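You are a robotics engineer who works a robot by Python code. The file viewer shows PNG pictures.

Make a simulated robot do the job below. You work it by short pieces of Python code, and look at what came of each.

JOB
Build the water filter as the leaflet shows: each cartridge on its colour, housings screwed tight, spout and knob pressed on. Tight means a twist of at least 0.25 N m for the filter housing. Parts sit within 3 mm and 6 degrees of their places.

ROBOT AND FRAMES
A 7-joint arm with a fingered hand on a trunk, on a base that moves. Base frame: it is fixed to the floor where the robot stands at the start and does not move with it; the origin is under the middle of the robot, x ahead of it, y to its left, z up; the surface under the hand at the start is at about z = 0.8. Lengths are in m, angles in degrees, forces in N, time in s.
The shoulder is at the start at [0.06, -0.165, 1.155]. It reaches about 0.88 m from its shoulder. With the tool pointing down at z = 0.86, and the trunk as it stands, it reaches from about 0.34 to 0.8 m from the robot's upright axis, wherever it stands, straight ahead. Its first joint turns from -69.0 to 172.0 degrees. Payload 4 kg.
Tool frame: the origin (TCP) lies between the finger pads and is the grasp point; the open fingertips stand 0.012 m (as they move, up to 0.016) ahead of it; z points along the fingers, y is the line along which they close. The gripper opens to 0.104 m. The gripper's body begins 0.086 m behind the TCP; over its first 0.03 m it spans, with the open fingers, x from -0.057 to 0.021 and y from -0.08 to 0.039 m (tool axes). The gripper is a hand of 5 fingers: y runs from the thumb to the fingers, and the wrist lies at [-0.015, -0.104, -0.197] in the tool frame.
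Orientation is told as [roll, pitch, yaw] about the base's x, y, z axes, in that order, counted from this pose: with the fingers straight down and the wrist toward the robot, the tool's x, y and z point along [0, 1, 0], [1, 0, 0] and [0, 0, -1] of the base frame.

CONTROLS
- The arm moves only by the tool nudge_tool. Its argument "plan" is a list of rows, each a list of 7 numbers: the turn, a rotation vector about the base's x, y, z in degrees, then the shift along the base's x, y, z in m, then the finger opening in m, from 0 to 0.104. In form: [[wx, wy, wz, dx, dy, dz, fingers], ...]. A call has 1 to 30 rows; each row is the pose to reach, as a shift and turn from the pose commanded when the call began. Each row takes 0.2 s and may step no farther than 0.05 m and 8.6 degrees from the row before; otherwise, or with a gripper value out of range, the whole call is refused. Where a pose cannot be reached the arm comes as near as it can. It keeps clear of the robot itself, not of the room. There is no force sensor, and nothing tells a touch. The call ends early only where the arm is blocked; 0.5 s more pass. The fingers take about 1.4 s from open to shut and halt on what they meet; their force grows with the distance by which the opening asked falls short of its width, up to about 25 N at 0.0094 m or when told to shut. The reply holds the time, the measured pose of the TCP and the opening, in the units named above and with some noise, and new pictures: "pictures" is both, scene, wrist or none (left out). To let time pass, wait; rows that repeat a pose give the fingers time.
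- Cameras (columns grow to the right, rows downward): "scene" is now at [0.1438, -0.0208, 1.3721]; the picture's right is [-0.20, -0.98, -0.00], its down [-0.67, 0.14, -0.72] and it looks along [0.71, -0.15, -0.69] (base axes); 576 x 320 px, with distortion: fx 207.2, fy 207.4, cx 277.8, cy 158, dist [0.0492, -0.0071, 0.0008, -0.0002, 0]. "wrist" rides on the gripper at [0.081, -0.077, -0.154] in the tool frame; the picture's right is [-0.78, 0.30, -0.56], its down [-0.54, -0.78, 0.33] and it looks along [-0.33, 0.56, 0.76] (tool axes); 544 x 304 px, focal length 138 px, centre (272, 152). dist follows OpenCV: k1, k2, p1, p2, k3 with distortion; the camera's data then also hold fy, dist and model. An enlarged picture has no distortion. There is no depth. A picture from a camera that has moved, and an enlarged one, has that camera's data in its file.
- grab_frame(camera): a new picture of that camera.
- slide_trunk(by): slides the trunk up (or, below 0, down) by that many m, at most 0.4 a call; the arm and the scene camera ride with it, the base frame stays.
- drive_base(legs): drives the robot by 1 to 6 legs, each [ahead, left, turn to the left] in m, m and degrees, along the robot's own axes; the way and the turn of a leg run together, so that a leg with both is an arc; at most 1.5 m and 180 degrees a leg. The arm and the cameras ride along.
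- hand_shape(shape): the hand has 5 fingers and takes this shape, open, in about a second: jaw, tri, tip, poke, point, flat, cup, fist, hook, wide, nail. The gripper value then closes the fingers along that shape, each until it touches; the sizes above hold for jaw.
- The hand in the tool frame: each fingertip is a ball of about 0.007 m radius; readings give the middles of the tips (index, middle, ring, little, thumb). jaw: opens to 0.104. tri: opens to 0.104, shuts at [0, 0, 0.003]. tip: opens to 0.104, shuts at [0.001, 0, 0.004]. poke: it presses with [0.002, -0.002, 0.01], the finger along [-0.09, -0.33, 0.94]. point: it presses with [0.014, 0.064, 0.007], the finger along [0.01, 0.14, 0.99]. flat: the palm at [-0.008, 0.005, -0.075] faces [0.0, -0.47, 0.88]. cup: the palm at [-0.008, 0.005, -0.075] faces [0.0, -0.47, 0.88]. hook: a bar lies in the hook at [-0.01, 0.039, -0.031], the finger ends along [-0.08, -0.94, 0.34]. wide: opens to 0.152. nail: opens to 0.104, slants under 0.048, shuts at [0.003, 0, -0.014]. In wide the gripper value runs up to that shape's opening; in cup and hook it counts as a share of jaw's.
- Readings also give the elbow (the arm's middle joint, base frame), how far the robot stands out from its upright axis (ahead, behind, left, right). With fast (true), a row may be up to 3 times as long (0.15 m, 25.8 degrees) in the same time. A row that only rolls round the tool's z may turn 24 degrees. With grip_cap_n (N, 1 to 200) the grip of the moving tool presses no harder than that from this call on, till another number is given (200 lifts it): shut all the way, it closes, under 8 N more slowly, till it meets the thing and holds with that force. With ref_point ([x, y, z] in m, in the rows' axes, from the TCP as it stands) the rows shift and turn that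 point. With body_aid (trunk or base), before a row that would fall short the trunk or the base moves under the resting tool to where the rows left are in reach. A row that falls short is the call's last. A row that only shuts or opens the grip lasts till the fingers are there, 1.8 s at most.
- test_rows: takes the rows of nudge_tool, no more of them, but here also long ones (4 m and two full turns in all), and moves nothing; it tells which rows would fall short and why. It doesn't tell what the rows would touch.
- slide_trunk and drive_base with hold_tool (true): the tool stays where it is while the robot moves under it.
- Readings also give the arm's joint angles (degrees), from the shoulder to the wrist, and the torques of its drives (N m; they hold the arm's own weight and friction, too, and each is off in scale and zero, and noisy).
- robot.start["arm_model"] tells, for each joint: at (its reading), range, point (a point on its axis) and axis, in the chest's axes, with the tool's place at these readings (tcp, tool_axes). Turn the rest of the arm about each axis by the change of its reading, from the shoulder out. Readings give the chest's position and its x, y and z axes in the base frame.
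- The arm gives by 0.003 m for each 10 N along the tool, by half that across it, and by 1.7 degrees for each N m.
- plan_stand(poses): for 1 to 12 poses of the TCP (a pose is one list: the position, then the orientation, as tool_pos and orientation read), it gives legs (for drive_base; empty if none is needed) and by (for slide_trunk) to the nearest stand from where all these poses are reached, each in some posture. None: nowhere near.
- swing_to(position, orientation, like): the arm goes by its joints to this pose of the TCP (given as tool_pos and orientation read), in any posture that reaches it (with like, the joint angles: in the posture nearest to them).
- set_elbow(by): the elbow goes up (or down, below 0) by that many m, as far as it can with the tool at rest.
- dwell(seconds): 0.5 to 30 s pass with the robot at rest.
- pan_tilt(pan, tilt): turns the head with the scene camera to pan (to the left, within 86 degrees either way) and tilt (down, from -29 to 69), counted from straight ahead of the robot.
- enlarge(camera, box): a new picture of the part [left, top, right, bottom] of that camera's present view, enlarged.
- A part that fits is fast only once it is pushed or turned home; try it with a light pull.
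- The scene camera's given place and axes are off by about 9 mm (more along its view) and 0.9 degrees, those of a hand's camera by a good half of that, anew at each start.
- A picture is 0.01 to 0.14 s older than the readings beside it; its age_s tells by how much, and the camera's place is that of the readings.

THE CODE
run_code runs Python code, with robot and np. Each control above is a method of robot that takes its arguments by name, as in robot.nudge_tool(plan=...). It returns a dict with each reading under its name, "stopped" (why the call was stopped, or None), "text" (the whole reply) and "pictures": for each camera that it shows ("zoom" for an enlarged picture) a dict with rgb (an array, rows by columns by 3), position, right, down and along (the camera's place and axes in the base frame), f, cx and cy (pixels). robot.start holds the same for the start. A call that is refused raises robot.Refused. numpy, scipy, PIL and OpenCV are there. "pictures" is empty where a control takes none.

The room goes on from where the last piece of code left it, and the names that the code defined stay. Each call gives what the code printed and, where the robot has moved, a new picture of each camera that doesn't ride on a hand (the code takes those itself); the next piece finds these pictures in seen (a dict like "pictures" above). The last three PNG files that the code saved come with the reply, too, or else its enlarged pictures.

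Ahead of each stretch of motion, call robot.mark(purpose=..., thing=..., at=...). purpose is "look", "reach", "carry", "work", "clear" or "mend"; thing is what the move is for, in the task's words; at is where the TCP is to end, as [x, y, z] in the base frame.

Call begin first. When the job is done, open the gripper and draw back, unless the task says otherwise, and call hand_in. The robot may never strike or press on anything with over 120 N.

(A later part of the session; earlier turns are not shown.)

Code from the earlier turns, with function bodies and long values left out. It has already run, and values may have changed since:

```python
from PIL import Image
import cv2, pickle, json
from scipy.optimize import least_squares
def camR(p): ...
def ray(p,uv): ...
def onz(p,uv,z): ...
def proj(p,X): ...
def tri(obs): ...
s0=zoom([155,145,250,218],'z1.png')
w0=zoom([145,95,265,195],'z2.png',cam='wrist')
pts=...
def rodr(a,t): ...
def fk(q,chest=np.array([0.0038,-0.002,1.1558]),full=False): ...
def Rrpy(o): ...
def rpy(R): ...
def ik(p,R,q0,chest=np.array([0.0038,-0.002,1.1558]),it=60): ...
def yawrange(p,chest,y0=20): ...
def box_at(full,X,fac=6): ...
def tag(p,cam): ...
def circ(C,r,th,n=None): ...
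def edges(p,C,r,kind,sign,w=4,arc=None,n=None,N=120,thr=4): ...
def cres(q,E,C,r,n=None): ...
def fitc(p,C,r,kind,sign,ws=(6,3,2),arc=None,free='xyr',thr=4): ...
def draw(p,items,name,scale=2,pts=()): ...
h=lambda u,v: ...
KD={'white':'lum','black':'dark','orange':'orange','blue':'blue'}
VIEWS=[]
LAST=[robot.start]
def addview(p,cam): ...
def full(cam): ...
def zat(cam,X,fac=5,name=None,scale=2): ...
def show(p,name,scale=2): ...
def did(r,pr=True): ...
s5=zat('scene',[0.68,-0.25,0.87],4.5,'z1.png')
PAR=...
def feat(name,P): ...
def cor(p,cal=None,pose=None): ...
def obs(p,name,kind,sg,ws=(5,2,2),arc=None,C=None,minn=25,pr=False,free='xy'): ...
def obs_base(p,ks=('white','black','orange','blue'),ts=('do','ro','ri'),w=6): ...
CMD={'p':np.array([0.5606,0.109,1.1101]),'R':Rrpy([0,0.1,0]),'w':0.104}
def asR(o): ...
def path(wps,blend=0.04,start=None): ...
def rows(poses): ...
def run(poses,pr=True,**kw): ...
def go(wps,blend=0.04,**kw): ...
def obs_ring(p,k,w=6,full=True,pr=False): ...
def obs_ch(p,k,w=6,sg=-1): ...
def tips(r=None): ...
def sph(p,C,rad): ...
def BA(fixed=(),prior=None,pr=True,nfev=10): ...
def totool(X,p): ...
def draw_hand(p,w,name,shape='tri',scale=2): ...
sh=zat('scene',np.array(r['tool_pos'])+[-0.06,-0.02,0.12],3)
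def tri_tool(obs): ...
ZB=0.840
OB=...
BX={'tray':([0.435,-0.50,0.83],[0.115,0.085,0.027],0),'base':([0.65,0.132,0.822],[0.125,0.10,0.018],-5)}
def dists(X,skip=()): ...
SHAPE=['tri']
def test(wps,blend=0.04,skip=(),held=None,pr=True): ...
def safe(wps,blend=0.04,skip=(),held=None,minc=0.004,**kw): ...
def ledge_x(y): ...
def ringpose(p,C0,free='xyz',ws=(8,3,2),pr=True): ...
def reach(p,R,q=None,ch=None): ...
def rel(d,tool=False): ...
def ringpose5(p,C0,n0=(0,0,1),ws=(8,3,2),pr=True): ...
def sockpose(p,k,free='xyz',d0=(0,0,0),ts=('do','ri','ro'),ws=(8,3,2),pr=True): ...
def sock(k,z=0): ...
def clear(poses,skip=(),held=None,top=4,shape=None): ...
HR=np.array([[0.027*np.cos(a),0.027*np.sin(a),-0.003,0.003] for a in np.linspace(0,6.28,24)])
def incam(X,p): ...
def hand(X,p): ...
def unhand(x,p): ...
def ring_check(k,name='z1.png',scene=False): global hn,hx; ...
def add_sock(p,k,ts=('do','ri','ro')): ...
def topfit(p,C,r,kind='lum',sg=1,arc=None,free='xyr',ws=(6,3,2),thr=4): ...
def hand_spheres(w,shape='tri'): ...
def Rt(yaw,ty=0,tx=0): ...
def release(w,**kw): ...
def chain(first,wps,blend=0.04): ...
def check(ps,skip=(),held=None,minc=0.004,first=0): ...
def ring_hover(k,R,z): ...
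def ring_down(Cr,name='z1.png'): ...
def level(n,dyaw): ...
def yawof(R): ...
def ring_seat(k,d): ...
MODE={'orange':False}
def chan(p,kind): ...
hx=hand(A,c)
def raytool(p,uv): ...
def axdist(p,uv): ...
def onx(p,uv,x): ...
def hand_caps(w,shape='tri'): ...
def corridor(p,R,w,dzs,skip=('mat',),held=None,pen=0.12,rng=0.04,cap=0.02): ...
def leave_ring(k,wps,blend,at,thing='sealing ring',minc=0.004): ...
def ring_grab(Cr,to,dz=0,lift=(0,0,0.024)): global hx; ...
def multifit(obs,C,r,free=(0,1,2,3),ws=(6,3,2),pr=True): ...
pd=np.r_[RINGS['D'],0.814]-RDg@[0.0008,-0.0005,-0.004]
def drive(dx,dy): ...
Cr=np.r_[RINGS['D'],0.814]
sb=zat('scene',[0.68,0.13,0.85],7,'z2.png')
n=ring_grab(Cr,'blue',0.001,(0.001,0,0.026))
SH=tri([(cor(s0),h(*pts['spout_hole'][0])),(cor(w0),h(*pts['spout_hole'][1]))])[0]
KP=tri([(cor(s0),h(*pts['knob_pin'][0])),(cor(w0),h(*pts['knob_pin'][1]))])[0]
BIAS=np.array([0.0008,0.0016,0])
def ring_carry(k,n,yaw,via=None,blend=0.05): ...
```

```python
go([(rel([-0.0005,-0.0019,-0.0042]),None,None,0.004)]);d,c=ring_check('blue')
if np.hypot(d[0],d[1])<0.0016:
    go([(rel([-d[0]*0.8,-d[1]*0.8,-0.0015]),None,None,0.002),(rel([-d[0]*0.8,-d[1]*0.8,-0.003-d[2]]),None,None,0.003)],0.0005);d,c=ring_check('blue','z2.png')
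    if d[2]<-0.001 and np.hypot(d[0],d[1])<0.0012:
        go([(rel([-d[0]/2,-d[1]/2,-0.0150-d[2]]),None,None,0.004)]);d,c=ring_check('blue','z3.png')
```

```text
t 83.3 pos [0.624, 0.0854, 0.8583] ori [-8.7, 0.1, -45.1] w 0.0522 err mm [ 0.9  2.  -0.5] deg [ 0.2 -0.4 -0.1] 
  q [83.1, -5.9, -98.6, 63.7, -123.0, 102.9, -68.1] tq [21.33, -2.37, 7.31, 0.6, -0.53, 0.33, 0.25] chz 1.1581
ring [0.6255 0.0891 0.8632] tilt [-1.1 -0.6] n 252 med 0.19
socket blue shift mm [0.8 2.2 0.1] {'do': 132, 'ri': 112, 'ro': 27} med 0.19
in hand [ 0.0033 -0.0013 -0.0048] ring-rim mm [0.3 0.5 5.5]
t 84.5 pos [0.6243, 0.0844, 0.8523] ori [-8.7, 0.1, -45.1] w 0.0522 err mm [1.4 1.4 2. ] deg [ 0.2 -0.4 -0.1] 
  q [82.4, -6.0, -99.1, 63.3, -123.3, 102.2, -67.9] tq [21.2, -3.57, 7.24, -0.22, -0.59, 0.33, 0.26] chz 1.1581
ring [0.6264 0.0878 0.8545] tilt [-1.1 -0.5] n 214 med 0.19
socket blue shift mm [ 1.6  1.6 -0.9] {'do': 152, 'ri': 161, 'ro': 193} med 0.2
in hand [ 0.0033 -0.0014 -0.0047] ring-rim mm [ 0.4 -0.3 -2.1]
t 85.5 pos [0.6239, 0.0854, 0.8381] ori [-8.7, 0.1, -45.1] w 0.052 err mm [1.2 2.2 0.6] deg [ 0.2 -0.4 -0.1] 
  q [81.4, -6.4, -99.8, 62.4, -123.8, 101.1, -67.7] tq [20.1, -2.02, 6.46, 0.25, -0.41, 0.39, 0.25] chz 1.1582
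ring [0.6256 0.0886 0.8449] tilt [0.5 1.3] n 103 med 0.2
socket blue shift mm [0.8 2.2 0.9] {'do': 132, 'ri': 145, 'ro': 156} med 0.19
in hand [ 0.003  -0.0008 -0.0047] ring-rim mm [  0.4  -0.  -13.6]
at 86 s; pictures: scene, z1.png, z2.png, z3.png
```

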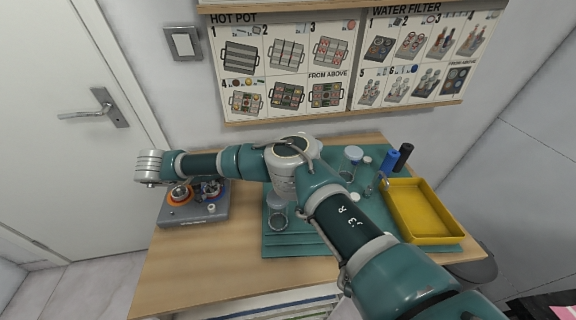

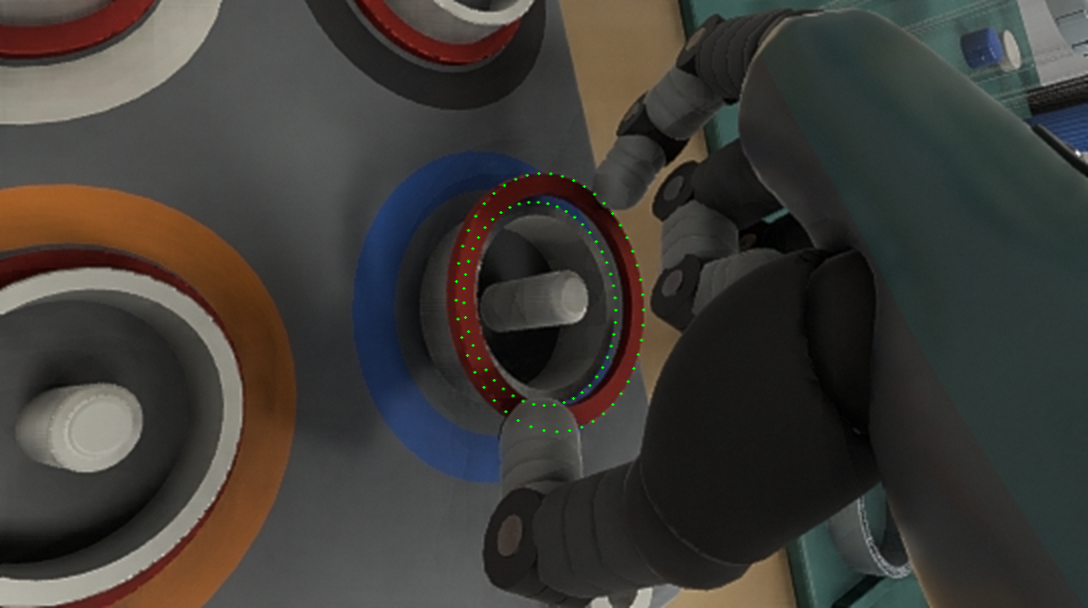

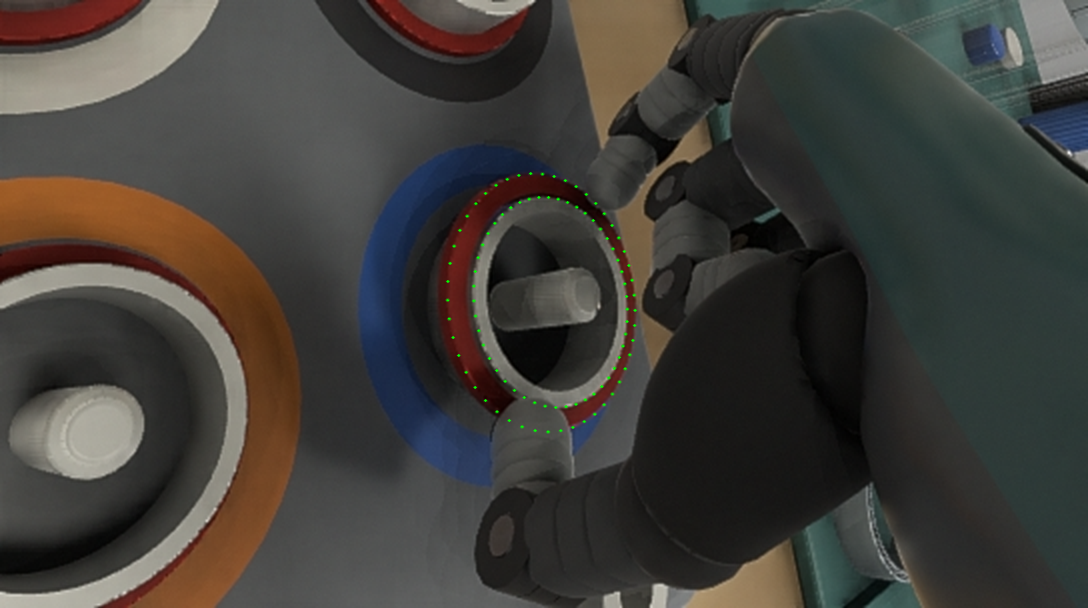

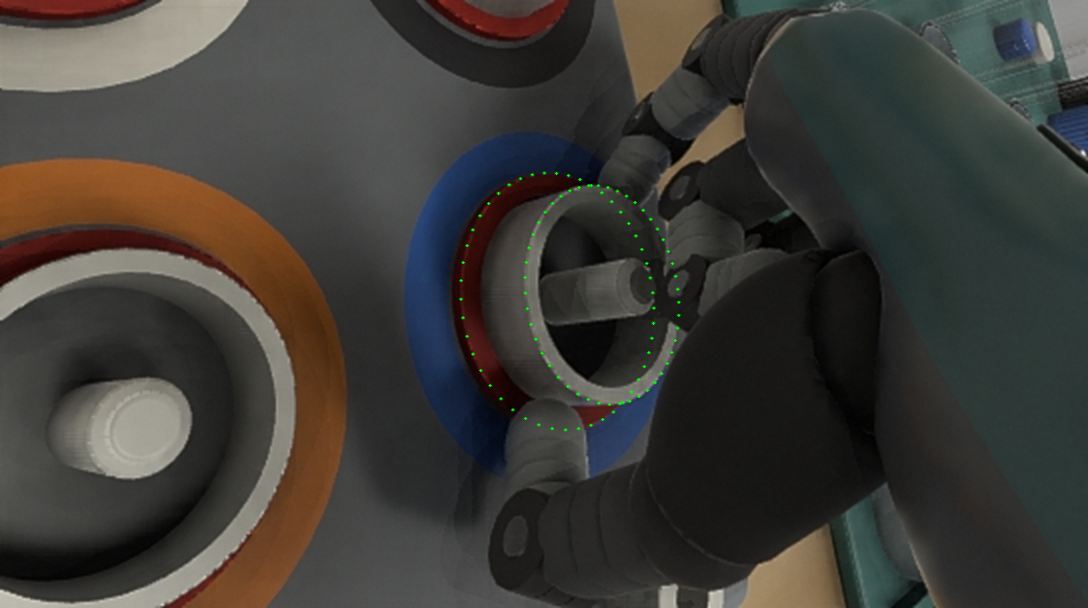

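```python
SHAPE[0]='tri';GD=0.016
def cgrip(k,R,gd=GD): return np.r_[OB[k][:2],0.922-gd]-R@[0,0.0005,0.003]
for k in ('orange','blue','black','white'):
    print(k)
    for ty in ((0,) if k!='white' else (0,15,20,25,30,35,40)):
        out=[]
        for yaw in range(-110,31,10):
            R=Rt(yaw,ty);p=cgrip(k,R)
            c=clear([(p+[0,0,dz],R,0.05) for dz in (0,0.03)],skip=(k,),top=1);own=clear([(p,R,0.05)],skip=[o for o in list(OB)+list(BX)+['mat'] if o!=k],top=3)
            if c[0][1][0]>0.003: out.append((yaw,c[0][0],c[0][1][0],dict(own)[k][0],reach(p,R) is not None))
        print('  ',ty,out)
```

```text
orange
   0 [(-110, 'H4', 0.0332, 0.0043, True), (-100, 'H4', 0.0284, 0.0043, True), (-90, 'H4', 0.0247, 0.0043, True), (-80, 'H4', 0.0226, 0.0043, True), (-70, 'H4', 0.0223, 0.0043, True), (-60, 'H4', 0.0237, 0.0043, True), (-50, 'H4', 0.0268, 0.0043, True), (-40, 'H4', 0.0312, 0.0043, True), (-30, 'H4', 0.0367, 0.0043, True), (-20, 'H4', 0.0427, 0.0043, True), (-10, 'H4', 0.0492, 0.0043, True), (0, 'H4', 0.0551, 0.0043, True), (10, 'H4', 0.0603, 0.0043, True), (20, 'H4', 0.0551, 0.0043, True), (30, 'H4', 0.0493, 0.0043, True)]
blue
   0 [(-110, 'black', 0.0105, 0.0043, True), (-100, 'black', 0.0075, 0.0043, True), (-90, 'black', 0.0061, 0.0043, True), (-80, 'black', 0.0066, 0.0043, True), (-70, 'black', 0.0077, 0.0043, True), (-60, 'black', 0.0062, 0.0043, True), (-50, 'black', 0.0065, 0.0043, True), (-40, 'black', 0.0086, 0.0043, True), (-30, 'black', 0.0123, 0.0043, True), (-20, 'black', 0.0169, 0.0043, True), (-10, 'black', 0.0179, 0.0043, True), (0, 'black', 0.0195, 0.0043, False), (10, 'black', 0.0224, 0.0043, False), (20, 'black', 0.0241, 0.0043, False), (30, 'black', 0.0244, 0.0043, False)]
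black
   0 [(-110, 'blue', 0.0163, 0.0043, True), (-100, 'blue', 0.0107, 0.0043, True), (-90, 'blue', 0.0061, 0.0043, True), (-80, 'blue', 0.0032, 0.0043, True), (-60, 'blue', 0.0034, 0.0043, True), (-50, 'blue', 0.0066, 0.0043, True), (-40, 'blue', 0.0114, 0.0043, True), (-30, 'blue', 0.0171, 0.0043, True), (-20, 'blue', 0.0233, 0.0043, True), (-10, 'blue', 0.0297, 0.0043, False), (0, 'blue', 0.036, 0.0043, False), (10, 'blue', 0.0422, 0.0043, False), (20, 'blue', 0.0367, 0.0043, False), (30, 'blue', 0.0311, 0.0043, False)]
white
   0 []
   15 []
   20 []
   25 []
   30 []
   35 []
   40 []
at 86 s; pictures: none, as the robot has not moved
```

```python
def mind(p,R,w,shape,keys,held=None):
    S=hand_spheres(w,shape)
    if held is not None: S=np.vstack([S,held])
    X=p+S[:,:3]@R.T;allk=list(OB)+list(BX)+['mat']
    D=dists(X,[k for k in allk if k not in keys]);return {k:float((d-S[:,3]).min()) for k,d in D.items()}
TIPS={'tri':np.array([[0.009,0.023,0.004],[-0.009,0.023,0.004],[0,-0.0245,0.003]]),'tip':np.array([[0.002,0.0245,0.004],[0,-0.0245,0.003]]),'jaw':np.array([[0.006,0.024,0.004],[-0.011,0.022,0.004],[0,-0.0245,0.003]])}
res=[]
for shape in ('tri','tip'):
  for yaw in range(-120,131,10):
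    for ty in range(-50,51,10):
        for tx in (-25,-20,-15,-10,-5,0,10,20):
            R=Rt(yaw,ty,tx);hi=(TIPS[shape]@R.T)[:,2].max()
            for gd in (0.006,0.014,0.022):
                p=np.r_[OB['white'][:2],0.922-gd-hi];p[:2]-=(R@[0,0,0.0035])[:2]
                D=mind(p,R,0.046,shape,('H1','H2','white','H3'))
                own=D.pop('white')
                if own>0.0 : res.append((min(D.values()),shape,yaw,ty,tx,gd,round(own,4),min(D,key=D.get)))
res.sort(reverse=True)
for lo,hi in ((-120,-50),(-50,-10),(-10,30),(30,131)):
    print(lo,hi)
    for o in [o for o in res if lo<=o[2]<hi][:7]: print('  ',round(o[0],4),o[1:])
```

```text
-120 -50
   0.0028 ('tip', -60, 0, -20, 0.006, 0.0003, 'ledge')
   0.0021 ('tip', -60, 10, -5, 0.006, 0.0017, 'ledge')
   0.0018 ('tip', -60, 10, 0, 0.014, 0.0018, 'H2')
   0.0016 ('tri', -60, 20, 10, 0.006, 0.0013, 'H2')
   0.0016 ('tip', -60, 20, 10, 0.006, 0.0013, 'H2')
   0.0009 ('tip', -60, 10, 0, 0.022, 0.0018, 'H2')
   0.0008 ('tip', -70, 10, -5, 0.006, 0.0017, 'H2')
-50 -10
   0.0088 ('tip', -30, 50, 20, 0.014, 0.0, 'H2')
   0.0086 ('tip', -30, 50, 20, 0.006, 0.0, 'ledge')
   0.0086 ('tip', -40, 40, 10, 0.006, 0.0013, 'H2')
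   0.0086 ('tip', -30, 50, 20, 0.022, 0.0, 'H2')
   0.0076 ('tip', -40, 30, 10, 0.022, 0.0013, 'H2')
   0.0067 ('tip', -50, 20, 10, 0.022, 0.0013, 'ledge')
   0.0065 ('tip', -40, 20, -5, 0.022, 0.001, 'ledge')
-10 30
   0.0083 ('tip', 10, -30, -15, 0.022, 0.0004, 'ledge')
   0.0083 ('tip', 10, -40, -15, 0.014, 0.0009, 'ledge')
   0.007 ('tip', 20, -50, -10, 0.006, 0.0014, 'H1')
   0.0067 ('tip', 20, -40, -15, 0.006, 0.0009, 'ledge')
   0.0066 ('tip', 20, -40, -15, 0.014, 0.0009, 'H2')
   0.0061 ('tip', 20, -40, -15, 0.022, 0.0009, 'H1')
   0.0057 ('tip', 0, -30, -15, 0.022, 0.0004, 'ledge')
30 131
   0.0146 ('tip', 100, -40, 0, 0.006, 0.0018, 'ledge')
   0.012 ('tip', 110, -40, 0, 0.006, 0.0018, 'H2')
   0.0119 ('tip', 100, -40, 10, 0.006, 0.0013, 'H2')
   0.0107 ('tip', 120, -30, 10, 0.006, 0.0013, 'ledge')
   0.01 ('tri', 100, -40, 10, 0.006, 0.0013, 'H2')
   0.0092 ('tip', 90, -40, 0, 0.006, 0.0018, 'H2')
   0.0091 ('tip', 120, -40, -5, 0.006, 0.0017, 'H2')
at 86 s; pictures: none, as the robot has not moved
```

```python
from scipy.optimize import minimize
# ledge: lower and upper front edges
cl=[v for v in VIEWS if v['cam']=='wrist' and v['f']<140 and abs(v['tool'][1][2]-8.3)<0.2][0]
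def draw_line(p,name,lines,scale=2):
    im=np.array(Image.fromarray(p['rgb']).resize((p['rgb'].shape[1]*scale,p['rgb'].shape[0]*scale),Image.LANCZOS));q=cor(p)
    for z,dx in lines:
        y=np.linspace(-0.5,0.02,53)
        for u in proj(q,np.c_[ledge_x(y)+dx,y,0*y+z])*scale-0.5:
            if np.all(np.abs(u)<5000): cv2.circle(im,(int(u[0]*16),int(u[1]*16)),16,(0,255,0),-1,cv2.LINE_AA,4)
    Image.fromarray(im).save(name)
draw_line(cl,'z1.png',[(0.964,0),(0.98,0)]);draw_line(s5,'z2.png',[(0.964,0),(0.98,0)]);draw_line(sh,'z3.png',[(0.964,0),(0.98,0)])
def wpose(x,shape,k='white',top=0.922):
    R=Rt(*x[:3]);hi=(TIPS[shape]@R.T)[:,2].max();p=np.r_[OB[k][:2],top-x[3]/1000-hi];p[:2]-=(R@[0,0,0.0035])[:2];return p,R
for shape in ('tip','tri'):
  for txm in (0.1,10,20):
    def f(x):
        x=np.clip(x,[-70,0,-txm,6],[-10,45,txm,35]);p,R=wpose(x,shape);D=mind(p,R,0.046,shape,('H1','H2','white','H3'));own=D.pop('white')
        return -min(D.values())+3*max(0,-0.0005-own)
    best=min((minimize(f,x0,method='Nelder-Mead',options=dict(initial_simplex=np.vstack([x0,np.array(x0)+np.diag([8,8,5,5])]),maxfev=300)) for x0 in ([-40,30,txm/2,18],[-50,20,0,22],[-35,40,txm/2,10])),key=lambda s:s.fun)
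    x=np.clip(best.x,[-70,0,-txm,6],[-10,45,txm,35]);p,R=wpose(x,shape);print(shape,txm,x.round(1),{k:round(v,4) for k,v in mind(p,R,0.046,shape,('H1','H2','white')).items()},reach(p,R))
```

```text
tip 0.1 [-43.2  21.1   0.1  26.2] {'H1': 0.045, 'H2': 0.0081, 'white': 0.0018, 'ledge': 0.0079, 'wall': 0.0849} [  68.5348   44.8129  -70.6249   83.2582 -140.2845   68.1641  -87.7329]
tip 10 [-46.6  28.   10.   19.1] {'H1': 0.0488, 'H2': 0.0106, 'white': 0.0013, 'ledge': 0.0106, 'wall': 0.0862} [  68.1526   46.2788  -68.2231   80.5936 -130.232    64.9598  -85.7275]
tip 20 [-45.8  38.1  20.    6. ] {'H1': 0.0544, 'H2': 0.0133, 'white': -0.0, 'ledge': 0.0133, 'wall': 0.0868} [  66.5381   49.3738  -65.7263   78.7509 -117.9031   57.5617  -86.2285]
tri 0.1 [-43.4  19.5  -0.1  35. ] {'H1': 0.0447, 'H2': 0.0078, 'white': 0.0018, 'ledge': 0.0078, 'wall': 0.0813} [  68.1687   43.8236  -71.2659   82.1519 -141.1862   68.7037  -87.8972]
tri 10 [-47.7  23.6   8.9  35. ] {'H1': 0.0478, 'H2': 0.0095, 'white': 0.0014, 'ledge': 0.0095, 'wall': 0.0817} [  68.2892   43.9272  -69.3666   78.5402 -132.5085   67.8672  -86.3405]
tri 20 [-50.4  28.7  17.5  25.9] {'H1': 0.0517, 'H2': 0.0108, 'white': -0.0005, 'ledge': 0.0108, 'wall': 0.083} [  68.1027   45.051   -67.3529   76.1115 -123.8528   65.8877  -85.0666]
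at 86 s; pictures: z1.png, z2.png, z3.png
```

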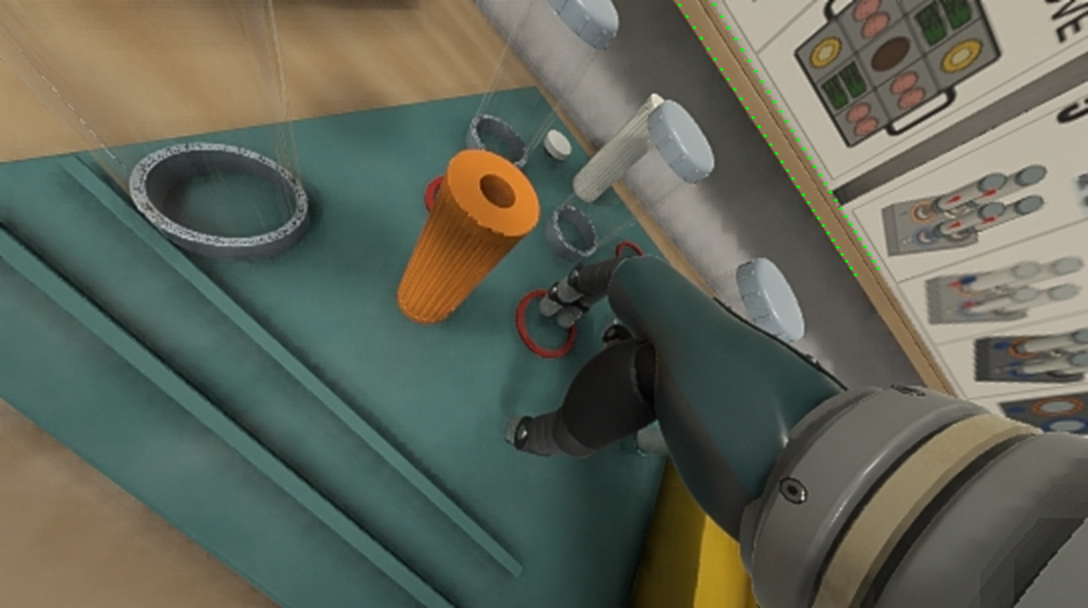

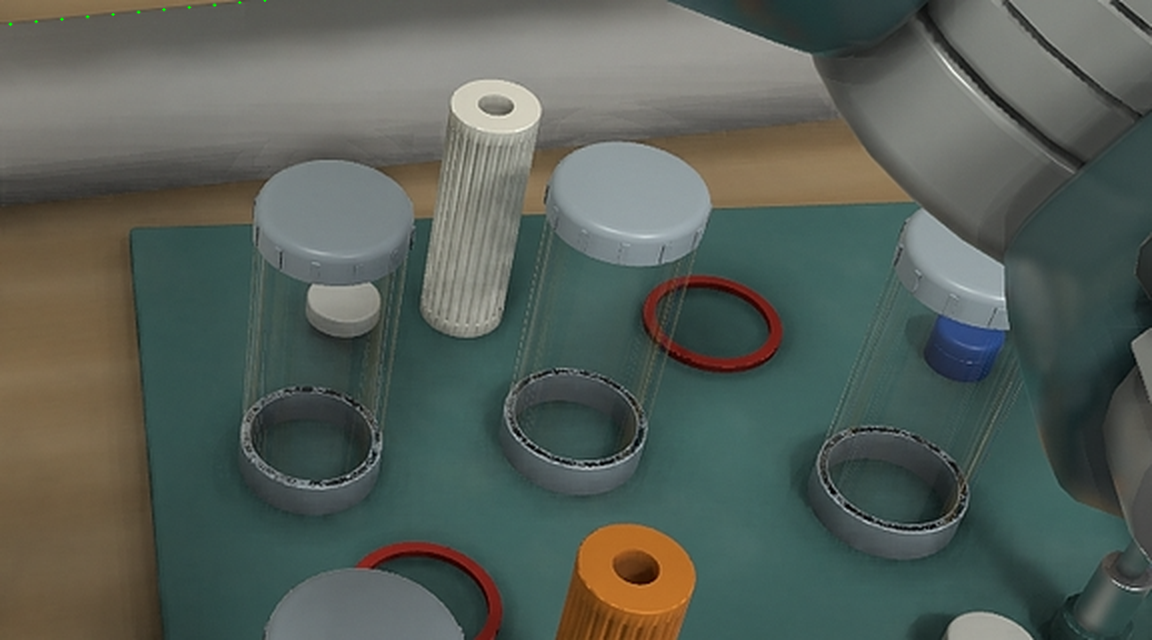

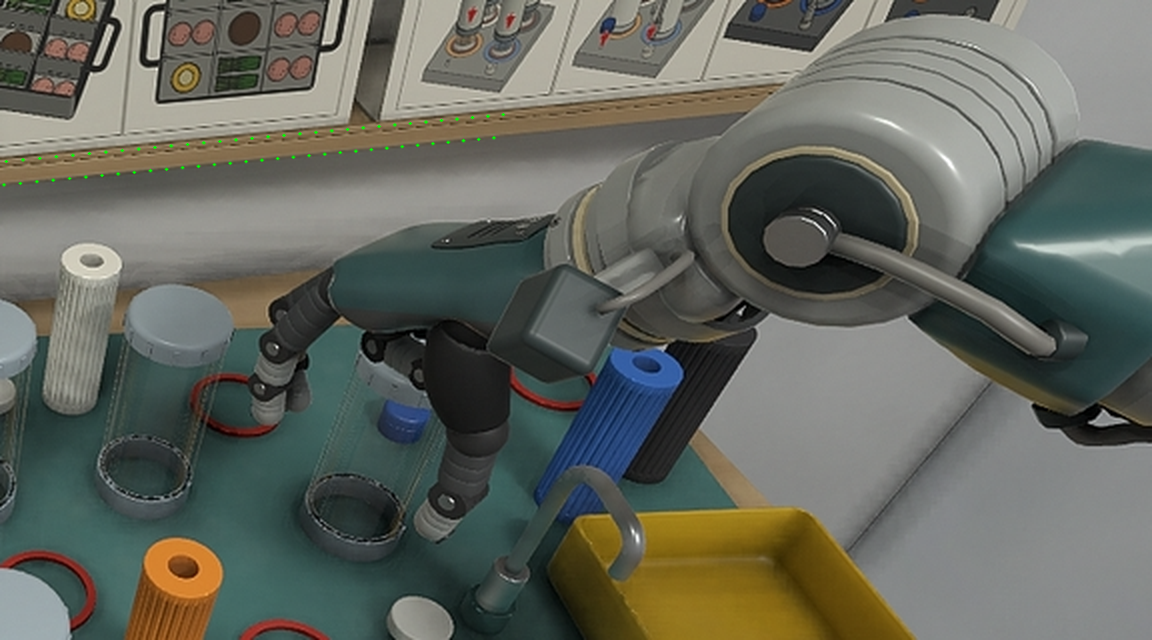

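```python
SHAPE[0]='nail';p0=CMD['p'].copy();RO=Rt(-10);po=cgrip('orange',RO)
ps=chain(release(0.057),[(p0+[0,0,0.008],None,0.061,0.006),(p0+[0,0,0.06],None),(p0+[-0.02,-0.06,0.145],Rt(-32,-4))],[0.003,0.05])
check(ps,skip=('base','boss_blue','pin_blue'))
robot.mark(purpose='clear',thing='sealing ring',at=list(map(float,ps[-1][0])));run(ps)
k='blue';c=zat('wrist',sock(k,0.85),4);S=sockpose(c,k);A=ringpose(c,S-[0,0,0.014],ws=(3,2));print('seated',(A-S)*1e3);add_sock(c,k);draw(c,[(A,0.0293)],'z1.png')
robot.mark(purpose='reach',thing='orange cartridge',at=list(map(float,po)))
def shape(s):
    r=did(robot.hand_shape(shape=s),False);SHAPE[0]=s;CMD['w']=0.104;return r
shape('tri')
r=run(check(path([(po+[0.005,0.01,0.075],RO,0.06),(po+[0,0,0.035],None,0.052,0.025)],0.04)),grip_cap_n=20);print(r['fingertips'])
def holefit(p,C0,free='xyz',ws=(10,4,2),pr=True):
    x=multifit([(p,'lum',-1,None,0,0)],C0,PAR['r_ch'],free=(0,1,2)[:len(free)],ws=ws,pr=pr);return x[:3]
C0=np.r_[OB['orange'][:2],0.922];c=zat('wrist',C0,4);A=holefit(c,C0,'xy');print(hand(A,c));A2=holefit(c,A);draw(c,[(A,0.0071),(A,0.0175)],'z2.png')
```

```text
8 rows: every row is in reach | [('spoutsock', (0.0262, 0)), ('boss_black', (0.0263, 0)), ('mat', (0.0264, 0)), ('boss_orange', (0.0378, 0))]
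t 88.2 pos [0.6035, 0.0231, 0.9824] ori [-3.8, 0.0, -32.1] w 0.0611 err mm [ 0.8 -0.1 -0.1] deg [ 0.2 -0.1 -0.1] 
  q [98.7, 12.8, -96.2, 93.1, -115.4, 101.9, -71.9] tq [20.67, -2.06, 8.88, -1.69, -0.41, 0.39, 0.19] chz 1.1559
socket blue shift mm [-0.7  0.8  0. ] {'do': 200, 'ri': 200, 'ro': 200} med 0.15
ring [0.6238 0.0874 0.8451] n 159 med 0.11
seated [  0.0318   0.1392 -12.5562]
9 rows: every row is in reach | [('orange', (0.015, 8)), ('H4', (0.0252, 4)), ('H1', (0.0551, 3)), ('H2', (0.0865, 8))]
t 91.4 pos [0.5117, -0.1961, 0.9445] ori [0.1, 0.2, -10.1] w 0.065 err mm [ 0.3 -0.3  0.5] deg [ 0.1  0.2 -0.1] 
  q [95.9, 65.0, -99.4, 132.1, -127.6, 78.5, -97.5] tq [14.65, -2.61, 7.75, -0.18, -0.55, -0.08, 0.24] chz 1.155
[[0.0081, 0.052, 0.0053], [-0.0093, 0.0326, 0.0043], [-0.0232, -0.0075, -0.056], [-0.0359, -0.0084, -0.062], [-0.0003, -0.0332, 0.0028]]
[ 0.5126 -0.1946  0.922   0.0071] 120 0.08
[0.0015 0.0008 0.022 ]
[ 0.5127 -0.1947  0.9217  0.0071] 120 0.07
at 91 s; pictures: scene, z1.png, z2.png
```

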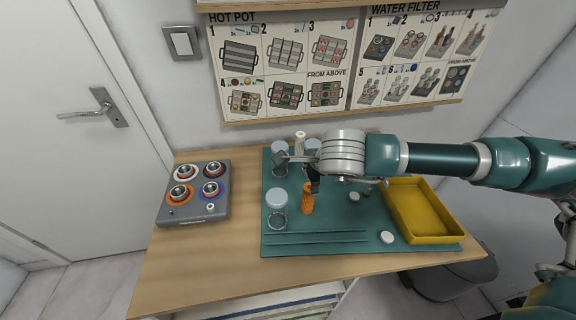

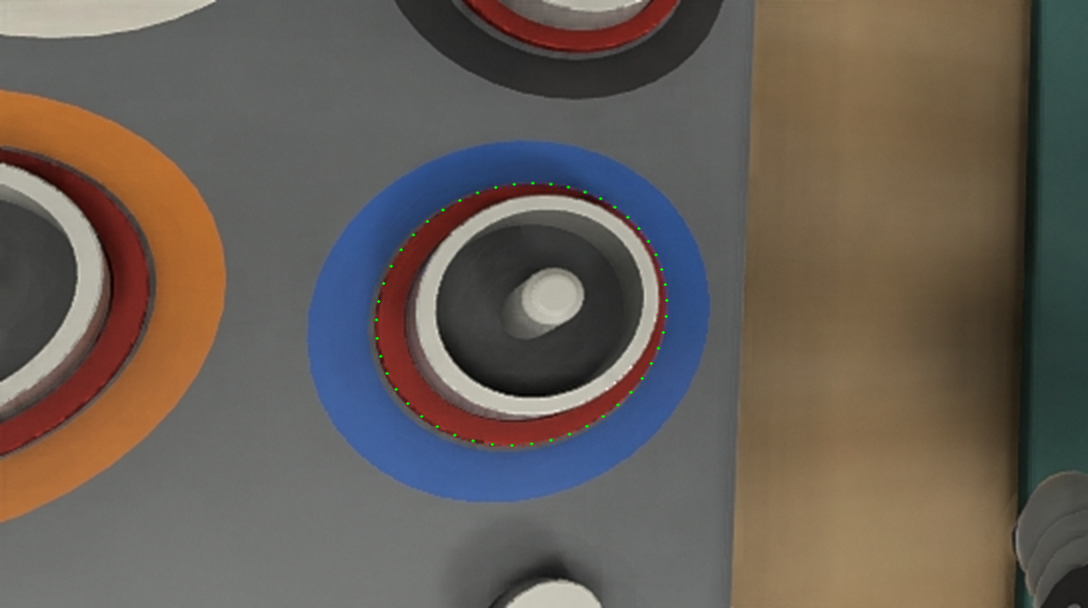

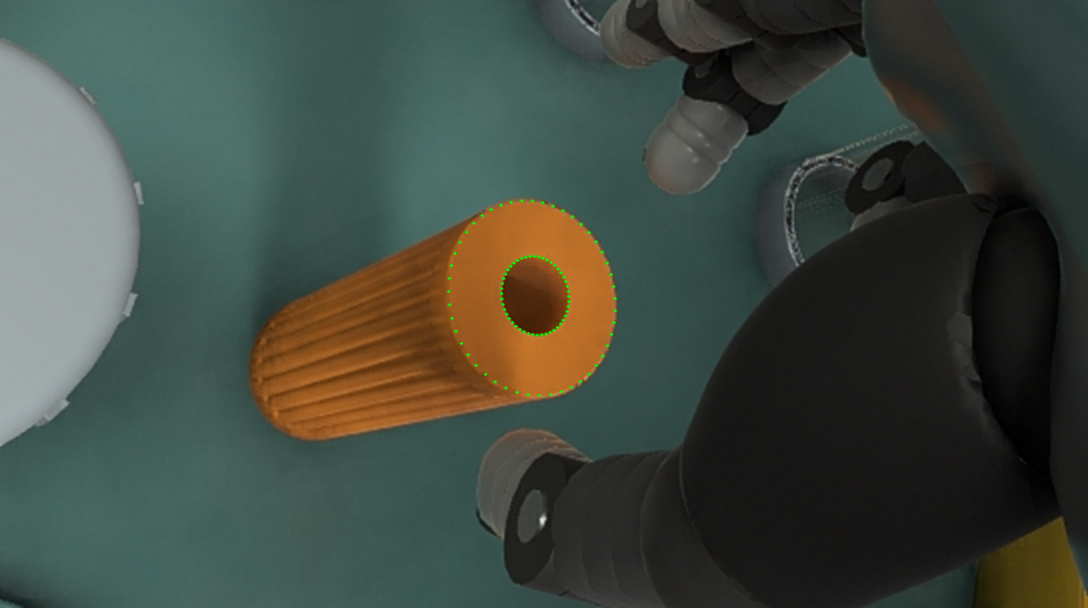

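```python
x=hand(A,c);D=CMD['R']@(x-[0,0.0,-0.013])
r=go([(rel(D),None,0.062,0.015)]);print(r['fingertips'])
c=zat('wrist',C0,3.2);A=holefit(c,C0,'xy');print(hand(A,c));draw(c,[(A,0.0071),(A,0.0175)],'z2.png')
```

```text
t 92.8 pos [0.5126, -0.1933, 0.9088] ori [0.1, 0.3, -10.1] w 0.0615 err mm [ 0.1  1.2 -0.2] deg [ 0.2  0.3 -0.1] 
  q [93.7, 63.9, -103.8, 131.3, -133.1, 75.5, -94.4] tq [14.34, -2.34, 8.87, 0.78, -0.65, -0.17, 0.3] chz 1.154
[[0.0088, 0.0378, 0.003], [-0.0093, 0.0381, 0.0041], [-0.025, -0.0059, -0.0545], [-0.0373, -0.0077, -0.0613], [0.0004, -0.0383, 0.0032]]
[ 0.5129 -0.1956  0.922   0.0071] 120 0.09
[-0.001   0.0004 -0.0115]
at 93 s; pictures: scene, z2.png
```

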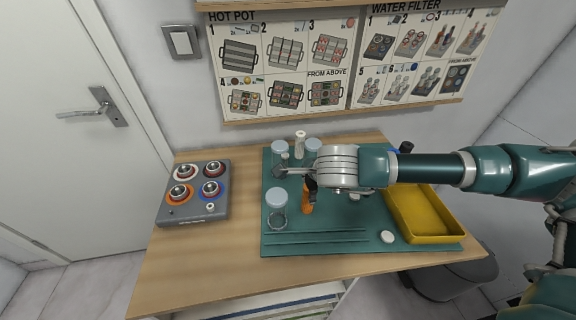

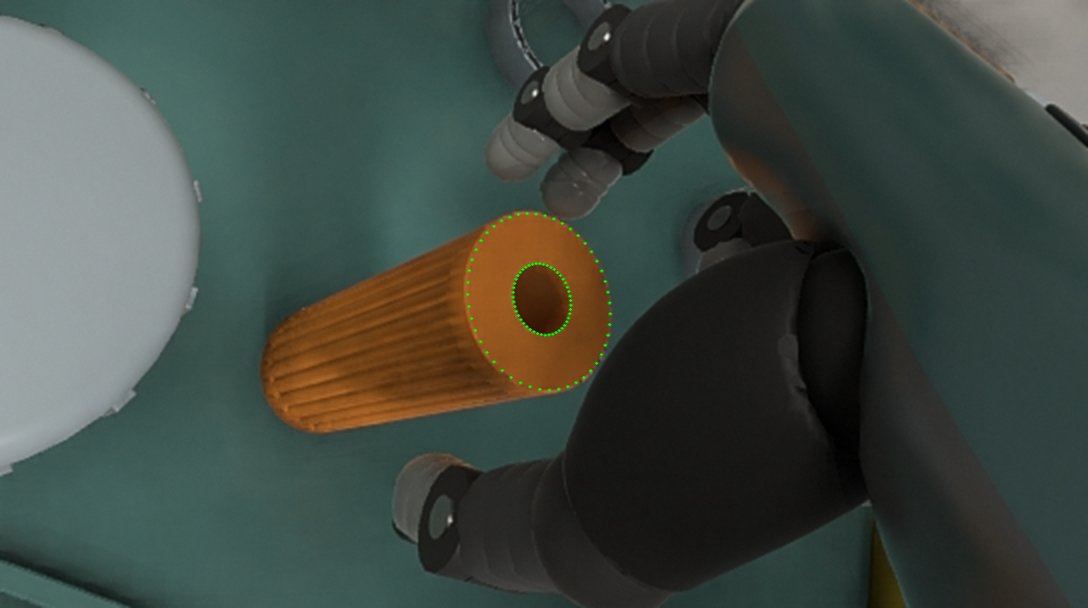

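```python
LC=0.111;RC=0.0176
def cartfit(p,T,n,k,ws=(8,3,2),free=(0,1,2,3,4),use=('hole','top','bot'),pr=True):
    """T: middle of the top face; n: axis (up)"""
    kind,sg={'orange':('orange',1),'blue':('blue',1),'white':('lum',1),'black':('dark',1)}[k]
    x=np.r_[T,np.array(n[:2])/n[2]];q=cor(p);N=lambda a:np.r_[a,1]/np.linalg.norm(np.r_[a,1]);free=list(free)
    parts={'hole':(0,PAR['r_ch'],'lum',-1,None),'top':(0,RC-0.0002,kind,sg,(105,255)),'bot':(-LC+0.0006,RC-0.0001,kind,sg,(-70,70))};parts=[parts[u] for u in use]
    for w in ws:
        Es=[edges(p,x[:3]+N(x[3:])*dz,rr,kd,s,w,arc,n=N(x[3:]),thr=2.5) for dz,rr,kd,s,arc in parts]
        def f(v):
            y=x.copy();y[free]=v;return np.concatenate([cres(q,E,y[:3]+N(y[3:])*pt[0],pt[1],N(y[3:])) for E,pt in zip(Es,parts) if len(E)])
        s=least_squares(f,x[free],loss='cauchy',f_scale=0.4,x_scale=np.array([0.001]*3+[0.01]*2)[free]);x[free]=s.x
    if pr: print('cart top',x[:3],'tilt',np.degrees(x[3:]).round(2),[len(E) for E in Es],'med',np.median(np.abs(s.fun)).round(2))
    return x[:3],N(x[3:])
def cart_items(T,n): return [(T,0.0071,n),(T,RC,n),(T-n*LC,RC,n)]
print(cartfit(c,A,[0,0,1],'orange'))
r=run([(rel([-0.0007,0,0],True),CMD['R'],0.048),(rel([-0.0007,0,0],True),CMD['R'],0.0)],grip_cap_n=20);print(r['fingertips'])
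robot.mark(purpose='carry',thing='orange cartridge',at=list(map(float,sock('orange',0.94))))
r=go([(rel([0,0,0.03]),None,None,0.015)]);print(r['fingertips'])
def cart_hand(k,name='z1.png',ws=(8,3,2)):
    global ht,hb
    T0_=np.array(LAST[0]['tool_pos']);c=zat('wrist',T0_-[0,0,0.035],2.8);T=unhand(ht,c);n=T-unhand(hb,c);n/=np.linalg.norm(n)
    T,n=cartfit(c,T,n,k,ws);ht=hand(T,c);hb=hand(T-n*LC,c);print('in hand',ht,hb);draw(c,cart_items(T,n),name);return c,T,n
ht=np.array([0,0,-0.012]);hb=ht+[0,0,LC]
c,T,n=cart_hand('orange')
```

```text
cart top [ 0.5123 -0.1945  0.9237] tilt [0.21 0.01] [120, 50, 46] med 0.14
(array([ 0.5123, -0.1945,  0.9237]), array([0.0038, 0.0002, 1.    ]))
t 94.7 pos [0.5121, -0.1958, 0.9082] ori [0.1, 0.3, -10.2] w 0.0285 err mm [-0.3 -0.6 -0.8] deg [ 0.2  0.3 -0.2] 
  q [93.7, 64.1, -103.8, 131.3, -133.1, 75.4, -94.5] tq [14.24, -1.99, 8.59, 0.57, -0.65, -0.26, 0.18] chz 1.154
[[0.0088, 0.0222, 0.0032], [-0.0091, 0.0224, 0.0038], [-0.0254, -0.0065, -0.0582], [-0.0366, -0.0077, -0.0639], [0.0001, -0.0211, 0.0037]]
t 96.3 pos [0.5133, -0.194, 0.9371] ori [0.1, 0.3, -10.2] w 0.0269 err mm [ 0.9  1.2 -1.9] deg [ 0.2  0.3 -0.2] 
  q [96.7, 64.4, -101.1, 132.0, -128.1, 78.0, -96.5] tq [14.2, -3.49, 8.25, 0.24, -0.74, -0.03, 0.24] chz 1.154
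[[0.0092, 0.0208, 0.0043], [-0.0091, 0.0224, 0.0038], [-0.0249, -0.0045, -0.0648], [-0.0377, -0.0044, -0.0708], [0.0001, -0.0211, 0.0037]]
cart top [ 0.5123 -0.1942  0.9527] tilt [1.17 0.37] [120, 50, 46] med 0.13
in hand [ 0.0007  0.0005 -0.0137] [-0.0005 -0.001   0.0973]
at 96 s; pictures: scene, z1.png
```

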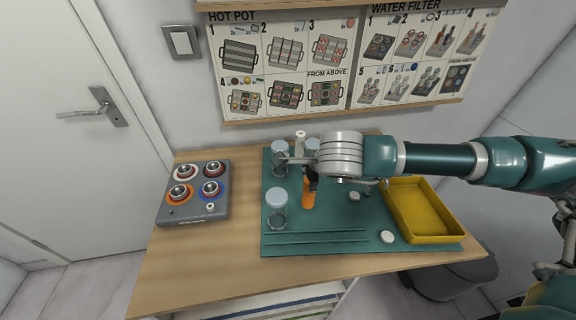

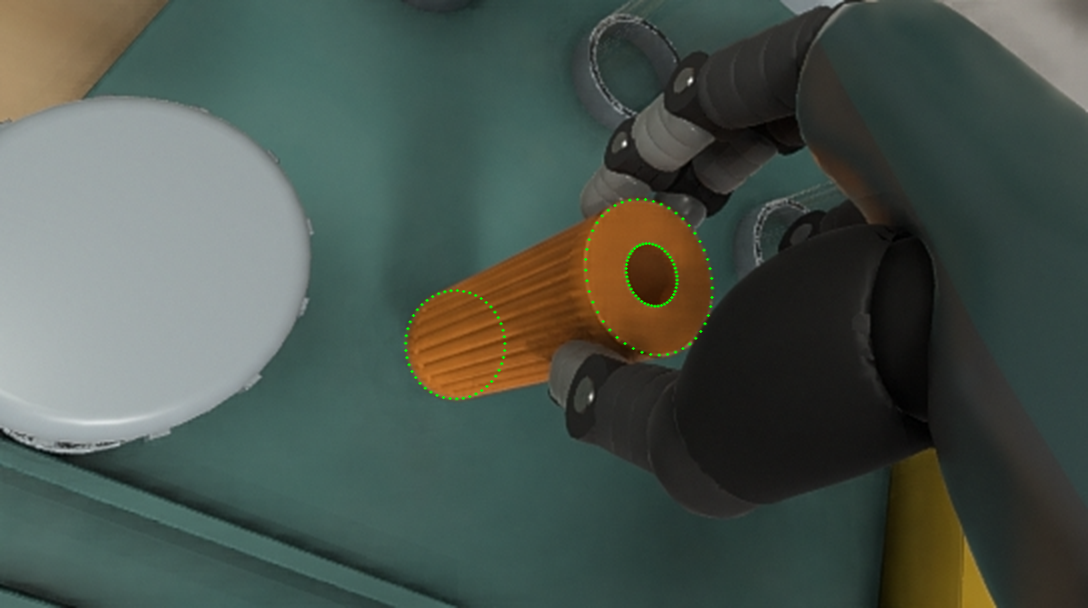

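```python
cs=[v for v in VIEWS if v['cam']=='wrist' and v['f']>400 and abs(v['tool'][0][2]-0.9088)<1e-4][0]
A=holefit(cs,C0);xx=multifit([(cs,'orange',1,(105,255),0,0)],A,RC,free=(3,));RC=float(xx[3])+0.0002;print(RC);cartfit(cs,A,[0,0,1],'orange')
print([tri([(cor(s0),h(*pts[k+'_pin'][0])),(cor(w0),h(*pts[k+'_pin'][1]))])[0] for k in KD])
T,n=cartfit(c,T,n,'orange');ht=hand(T,c);hb=hand(T-n*LC,c)
ZPIN=0.868
def held_cart(): return np.array([np.r_[ht+(hb-ht)*t,RC] for t in np.linspace(0.15,0.85,10)])
def upright(yaw):
    a=(ht-hb)/np.linalg.norm(ht-hb);n=CMD['R']@a;return level(n,yaw-yawof(CMD['R']))
def cart_carry(k,yaw,via,blend,gap=0.006):
    R=upright(yaw);p=sock(k,ZPIN+gap)-R@hb+np.array([0.0005,0.001,0])
    del OB[k]
    run(check(path(via(p,R)+[(p+[0,0,0.022],R),(p,None,None,0.02)],blend),held=held_cart()))
def cart_check(k,scene=True):
    c,T,n=cart_hand(k,ws=(4,2));S=sockpose(c,k);B=T-n*LC;d=B-np.r_[S[:2],S[2]-PAR['hr']-PAR['zb']+ZPIN];print('bottom - pin top mm',(d*1e3).round(1))
    draw(c,cart_items(T,n)+[(S,0.0237)],'z1.png')
    if scene:
        b=zat('scene',B,7);Sb=sockpose(b,k,'xy');kind,sg={'orange':('orange',1),'blue':('blue',1),'white':('lum',1),'black':('dark',1)}[k]
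        x=multifit([(b,kind,sg,(-85,85),0.0006,0)],B+Sb-S,RC,free=(0,1),ws=(4,2),pr=False);print('scene',((x[:2]-Sb[:2])*1e3).round(1));draw(b,[(x[:3],RC),(Sb,0.0237)],'z2.png')
    return d,n
cart_carry('orange',-10,lambda p,R:[([0.565,-0.14,0.985],None),([0.60,0.0,p[2]+0.03],None)],[0.05,0.06,0.02])
d,n=cart_check('orange')
```

```text
[ 0.5127 -0.1953  0.9224  0.0071] 120 0.1
[ 0.5127 -0.1953  0.9224  0.0177] 50 0.15
0.01786915210108995
cart top [ 0.5127 -0.1952  0.9226] tilt [ 0.24 -0.04] [120, 50, 46] med 0.11
[array([0.7248, 0.1731, 0.8665]), array([0.7163, 0.078 , 0.867 ]), array([0.6329, 0.1823, 0.8664]), array([0.6252, 0.0869, 0.8661])]
cart top [ 0.5127 -0.195   0.9516] tilt [1.21 0.32] [120, 50, 46] med 0.09
12 rows: every row is in reach | [('pin_orange', (0.0028, 11)), ('boss_orange', (0.0148, 11)), ('pin_blue', (0.0293, 7)), ('base', (0.0328, 11))]
Traceback (most recent call last):
  File "code73", line 20, in <module>
    cart_carry('orange',-10,lambda p,R:[([0.565,-0.14,0.985],None),([0.60,0.0,p[2]+0.03],None)],[0.05,0.06,0.02])
    ~~~~~~~~~~^^^^^^^^^^^^^^^^^^^^^^^^^^^^^^^^^^^^^^^^^^^^^^^^^^^^^^^^^^^^^^^^^^^^^^^^^^^^^^^^^^^^^^^^^^^^^^^^^^^
  File "code73", line 12, in cart_carry
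    run(check(path(via(p,R)+[(p+[0,0,0.022],R),(p,None,None,0.02)],blend),held=held_cart()))
        ~~~~~^^^^^^^^^^^^^^^^^^^^^^^^^^^^^^^^^^^^^^^^^^^^^^^^^^^^^^^^^^^^^^^^^^^^^^^^^^^^^^
  File "code45", line 8, in check
    if 'short' in t or cl[0][1][0]<minc: raise RuntimeError('not run')
                                         ^^^^^^^^^^^^^^^^^^^^^^^^^^^^^
RuntimeError: not run
at 96 s; pictures: scene
```

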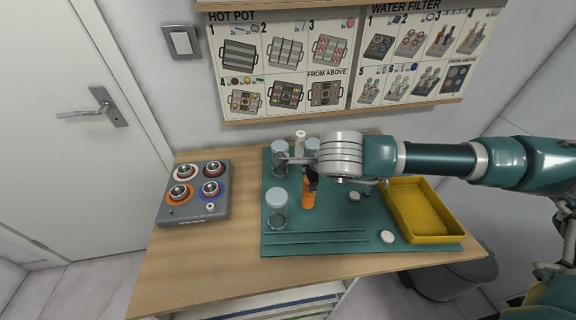

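```python
ZPIN=0.8666
def cart_carry(k,yaw,via,blend,gap=0.007,minc=0.004):
    R=upright(yaw);p=sock(k,ZPIN+gap)-R@hb+np.array([0.0005,0.001,0])
    OB.pop(k,None)
    run(check(path(via(p,R)+[(p+[0,0,0.022],R),(p,None,None,0.02)],blend),held=held_cart(),skip=('pin_'+k,),minc=minc))
cart_carry('orange',-10,lambda p,R:[([0.565,-0.14,0.985],None),([0.60,0.0,p[2]+0.03],None)],[0.05,0.06,0.02])
d,n=cart_check('orange')
```

```text
12 rows: every row is in reach | [('boss_orange', (0.0144, 11)), ('pin_blue', (0.0289, 7)), ('base', (0.0324, 11)), ('mat', (0.0345, 0))]
t 99.7 pos [0.6322, 0.185, 0.9715] ori [0.8, -0.8, -10.3] w 0.0268 err mm [-0.4  1.8 -0.5] deg [ 0.2 -0.  -0.3] 
  q [94.7, -5.6, -93.4, 72.8, -122.4, 86.6, -89.3] tq [22.5, -0.86, 8.88, -0.44, -0.61, 0.0, 0.24] chz 1.154
cart top [0.6352 0.1825 0.9854] tilt [ 0.4  -0.39] [120, 50, 46] med 0.13
in hand [-0.0006  0.0018 -0.0119] [-0.0014 -0.0005  0.099 ]
socket orange shift mm [1.5 0.5 1.5] {'do': 163, 'ri': 118, 'ro': 137} med 0.14
bottom - pin top mm [-0.1  0.8  6.3]
socket orange shift mm [-0.3 -0.1  0. ] {'do': 170, 'ri': 136, 'ro': 138} med 0.16
scene [0.2 0.4]
at 100 s; pictures: scene, z1.png, z2.png
```

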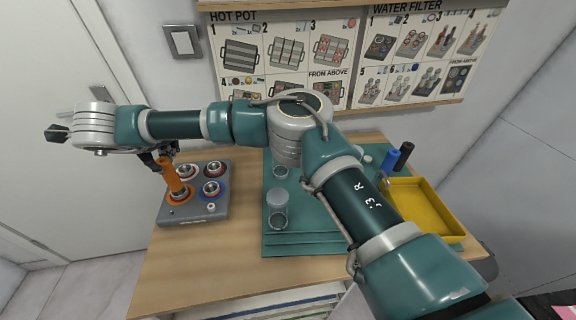

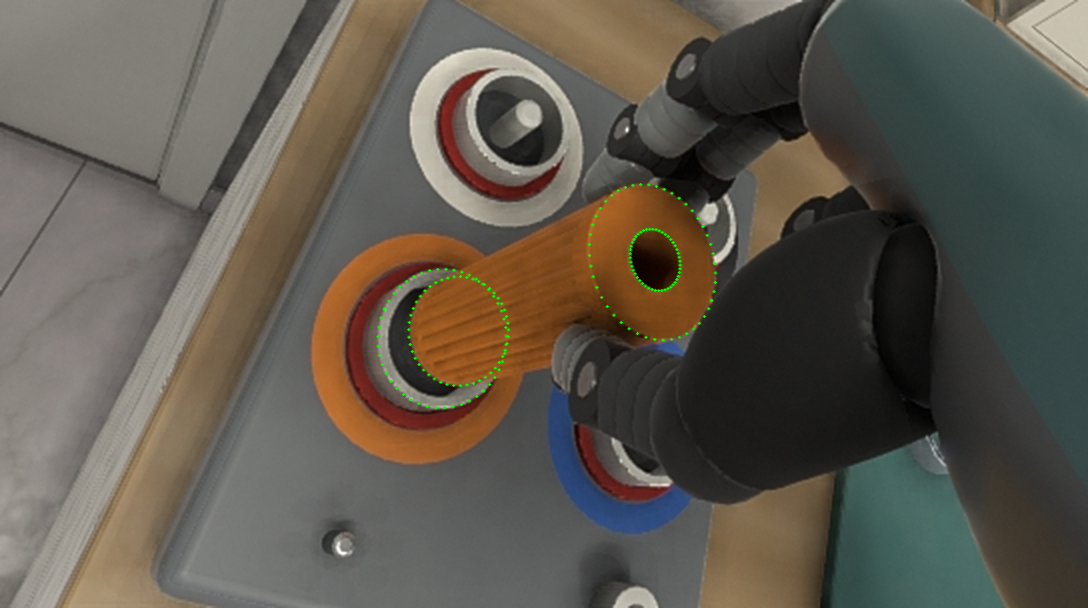

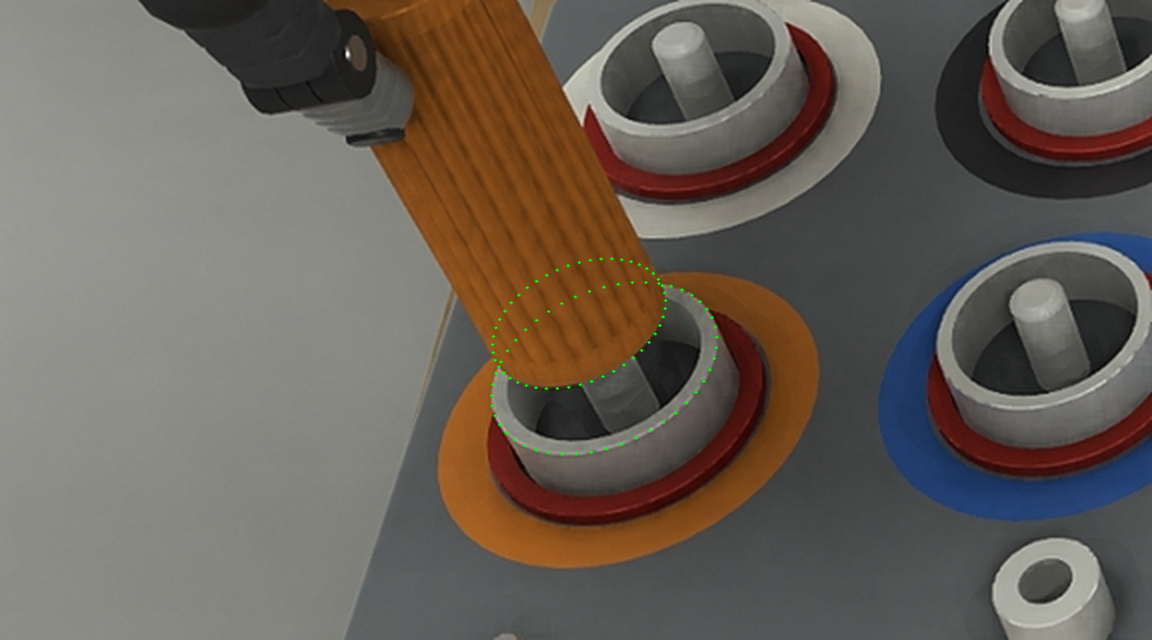

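```python
r=go([(rel([0,-0.0005,-0.003]),None,None,0.004),(rel([0,-0.0005,-0.018]),None,None,0.005)],0.001)
def cart_check2(k):
    c,T,n=cart_hand(k,ws=(4,2)) if 0 else (None,None,None)
    global ht,hb
    c=zat('wrist',np.array(LAST[0]['tool_pos'])-[0,0,0.035],2.8);S=sockpose(c,k,pr=False);T=unhand(ht,c)
    kind,sg={'orange':('orange',1),'blue':('blue',1),'white':('lum',1),'black':('dark',1)}[k]
    x=multifit([(c,'lum',-1,None,0,PAR['r_ch']-RC),(c,kind,sg,(105,255),0,-0.0002)],T,RC,free=(0,1,2),ws=(6,3,2),pr=False);T=x[:3];h2=hand(T,c)
    d=T-np.r_[S[:2],S[2]-PAR['hr']+LC];print('top - seated top mm',(d*1e3).round(1),'slip in hand',((h2-ht)*1e3).round(1));draw(c,[(T,0.0071),(T,RC),(S,0.0237)],'z1.png');return d
d=cart_check2('orange')
```

```text
t 100.8 pos [0.6319, 0.1827, 0.954] ori [0.7, -0.7, -10.3] w 0.0267 err mm [-0.7 -0.  -0. ] deg [ 0.1  0.1 -0.3] 
  q [93.2, -5.6, -94.8, 73.0, -123.4, 85.4, -88.2] tq [21.7, -1.04, 8.71, -0.07, -0.77, -0.11, 0.26] chz 1.154
top - seated top mm [ 0.6 -1.  14.3] slip in hand [-0.3 -0.1  0.5]
at 101 s; pictures: scene, z1.png
```

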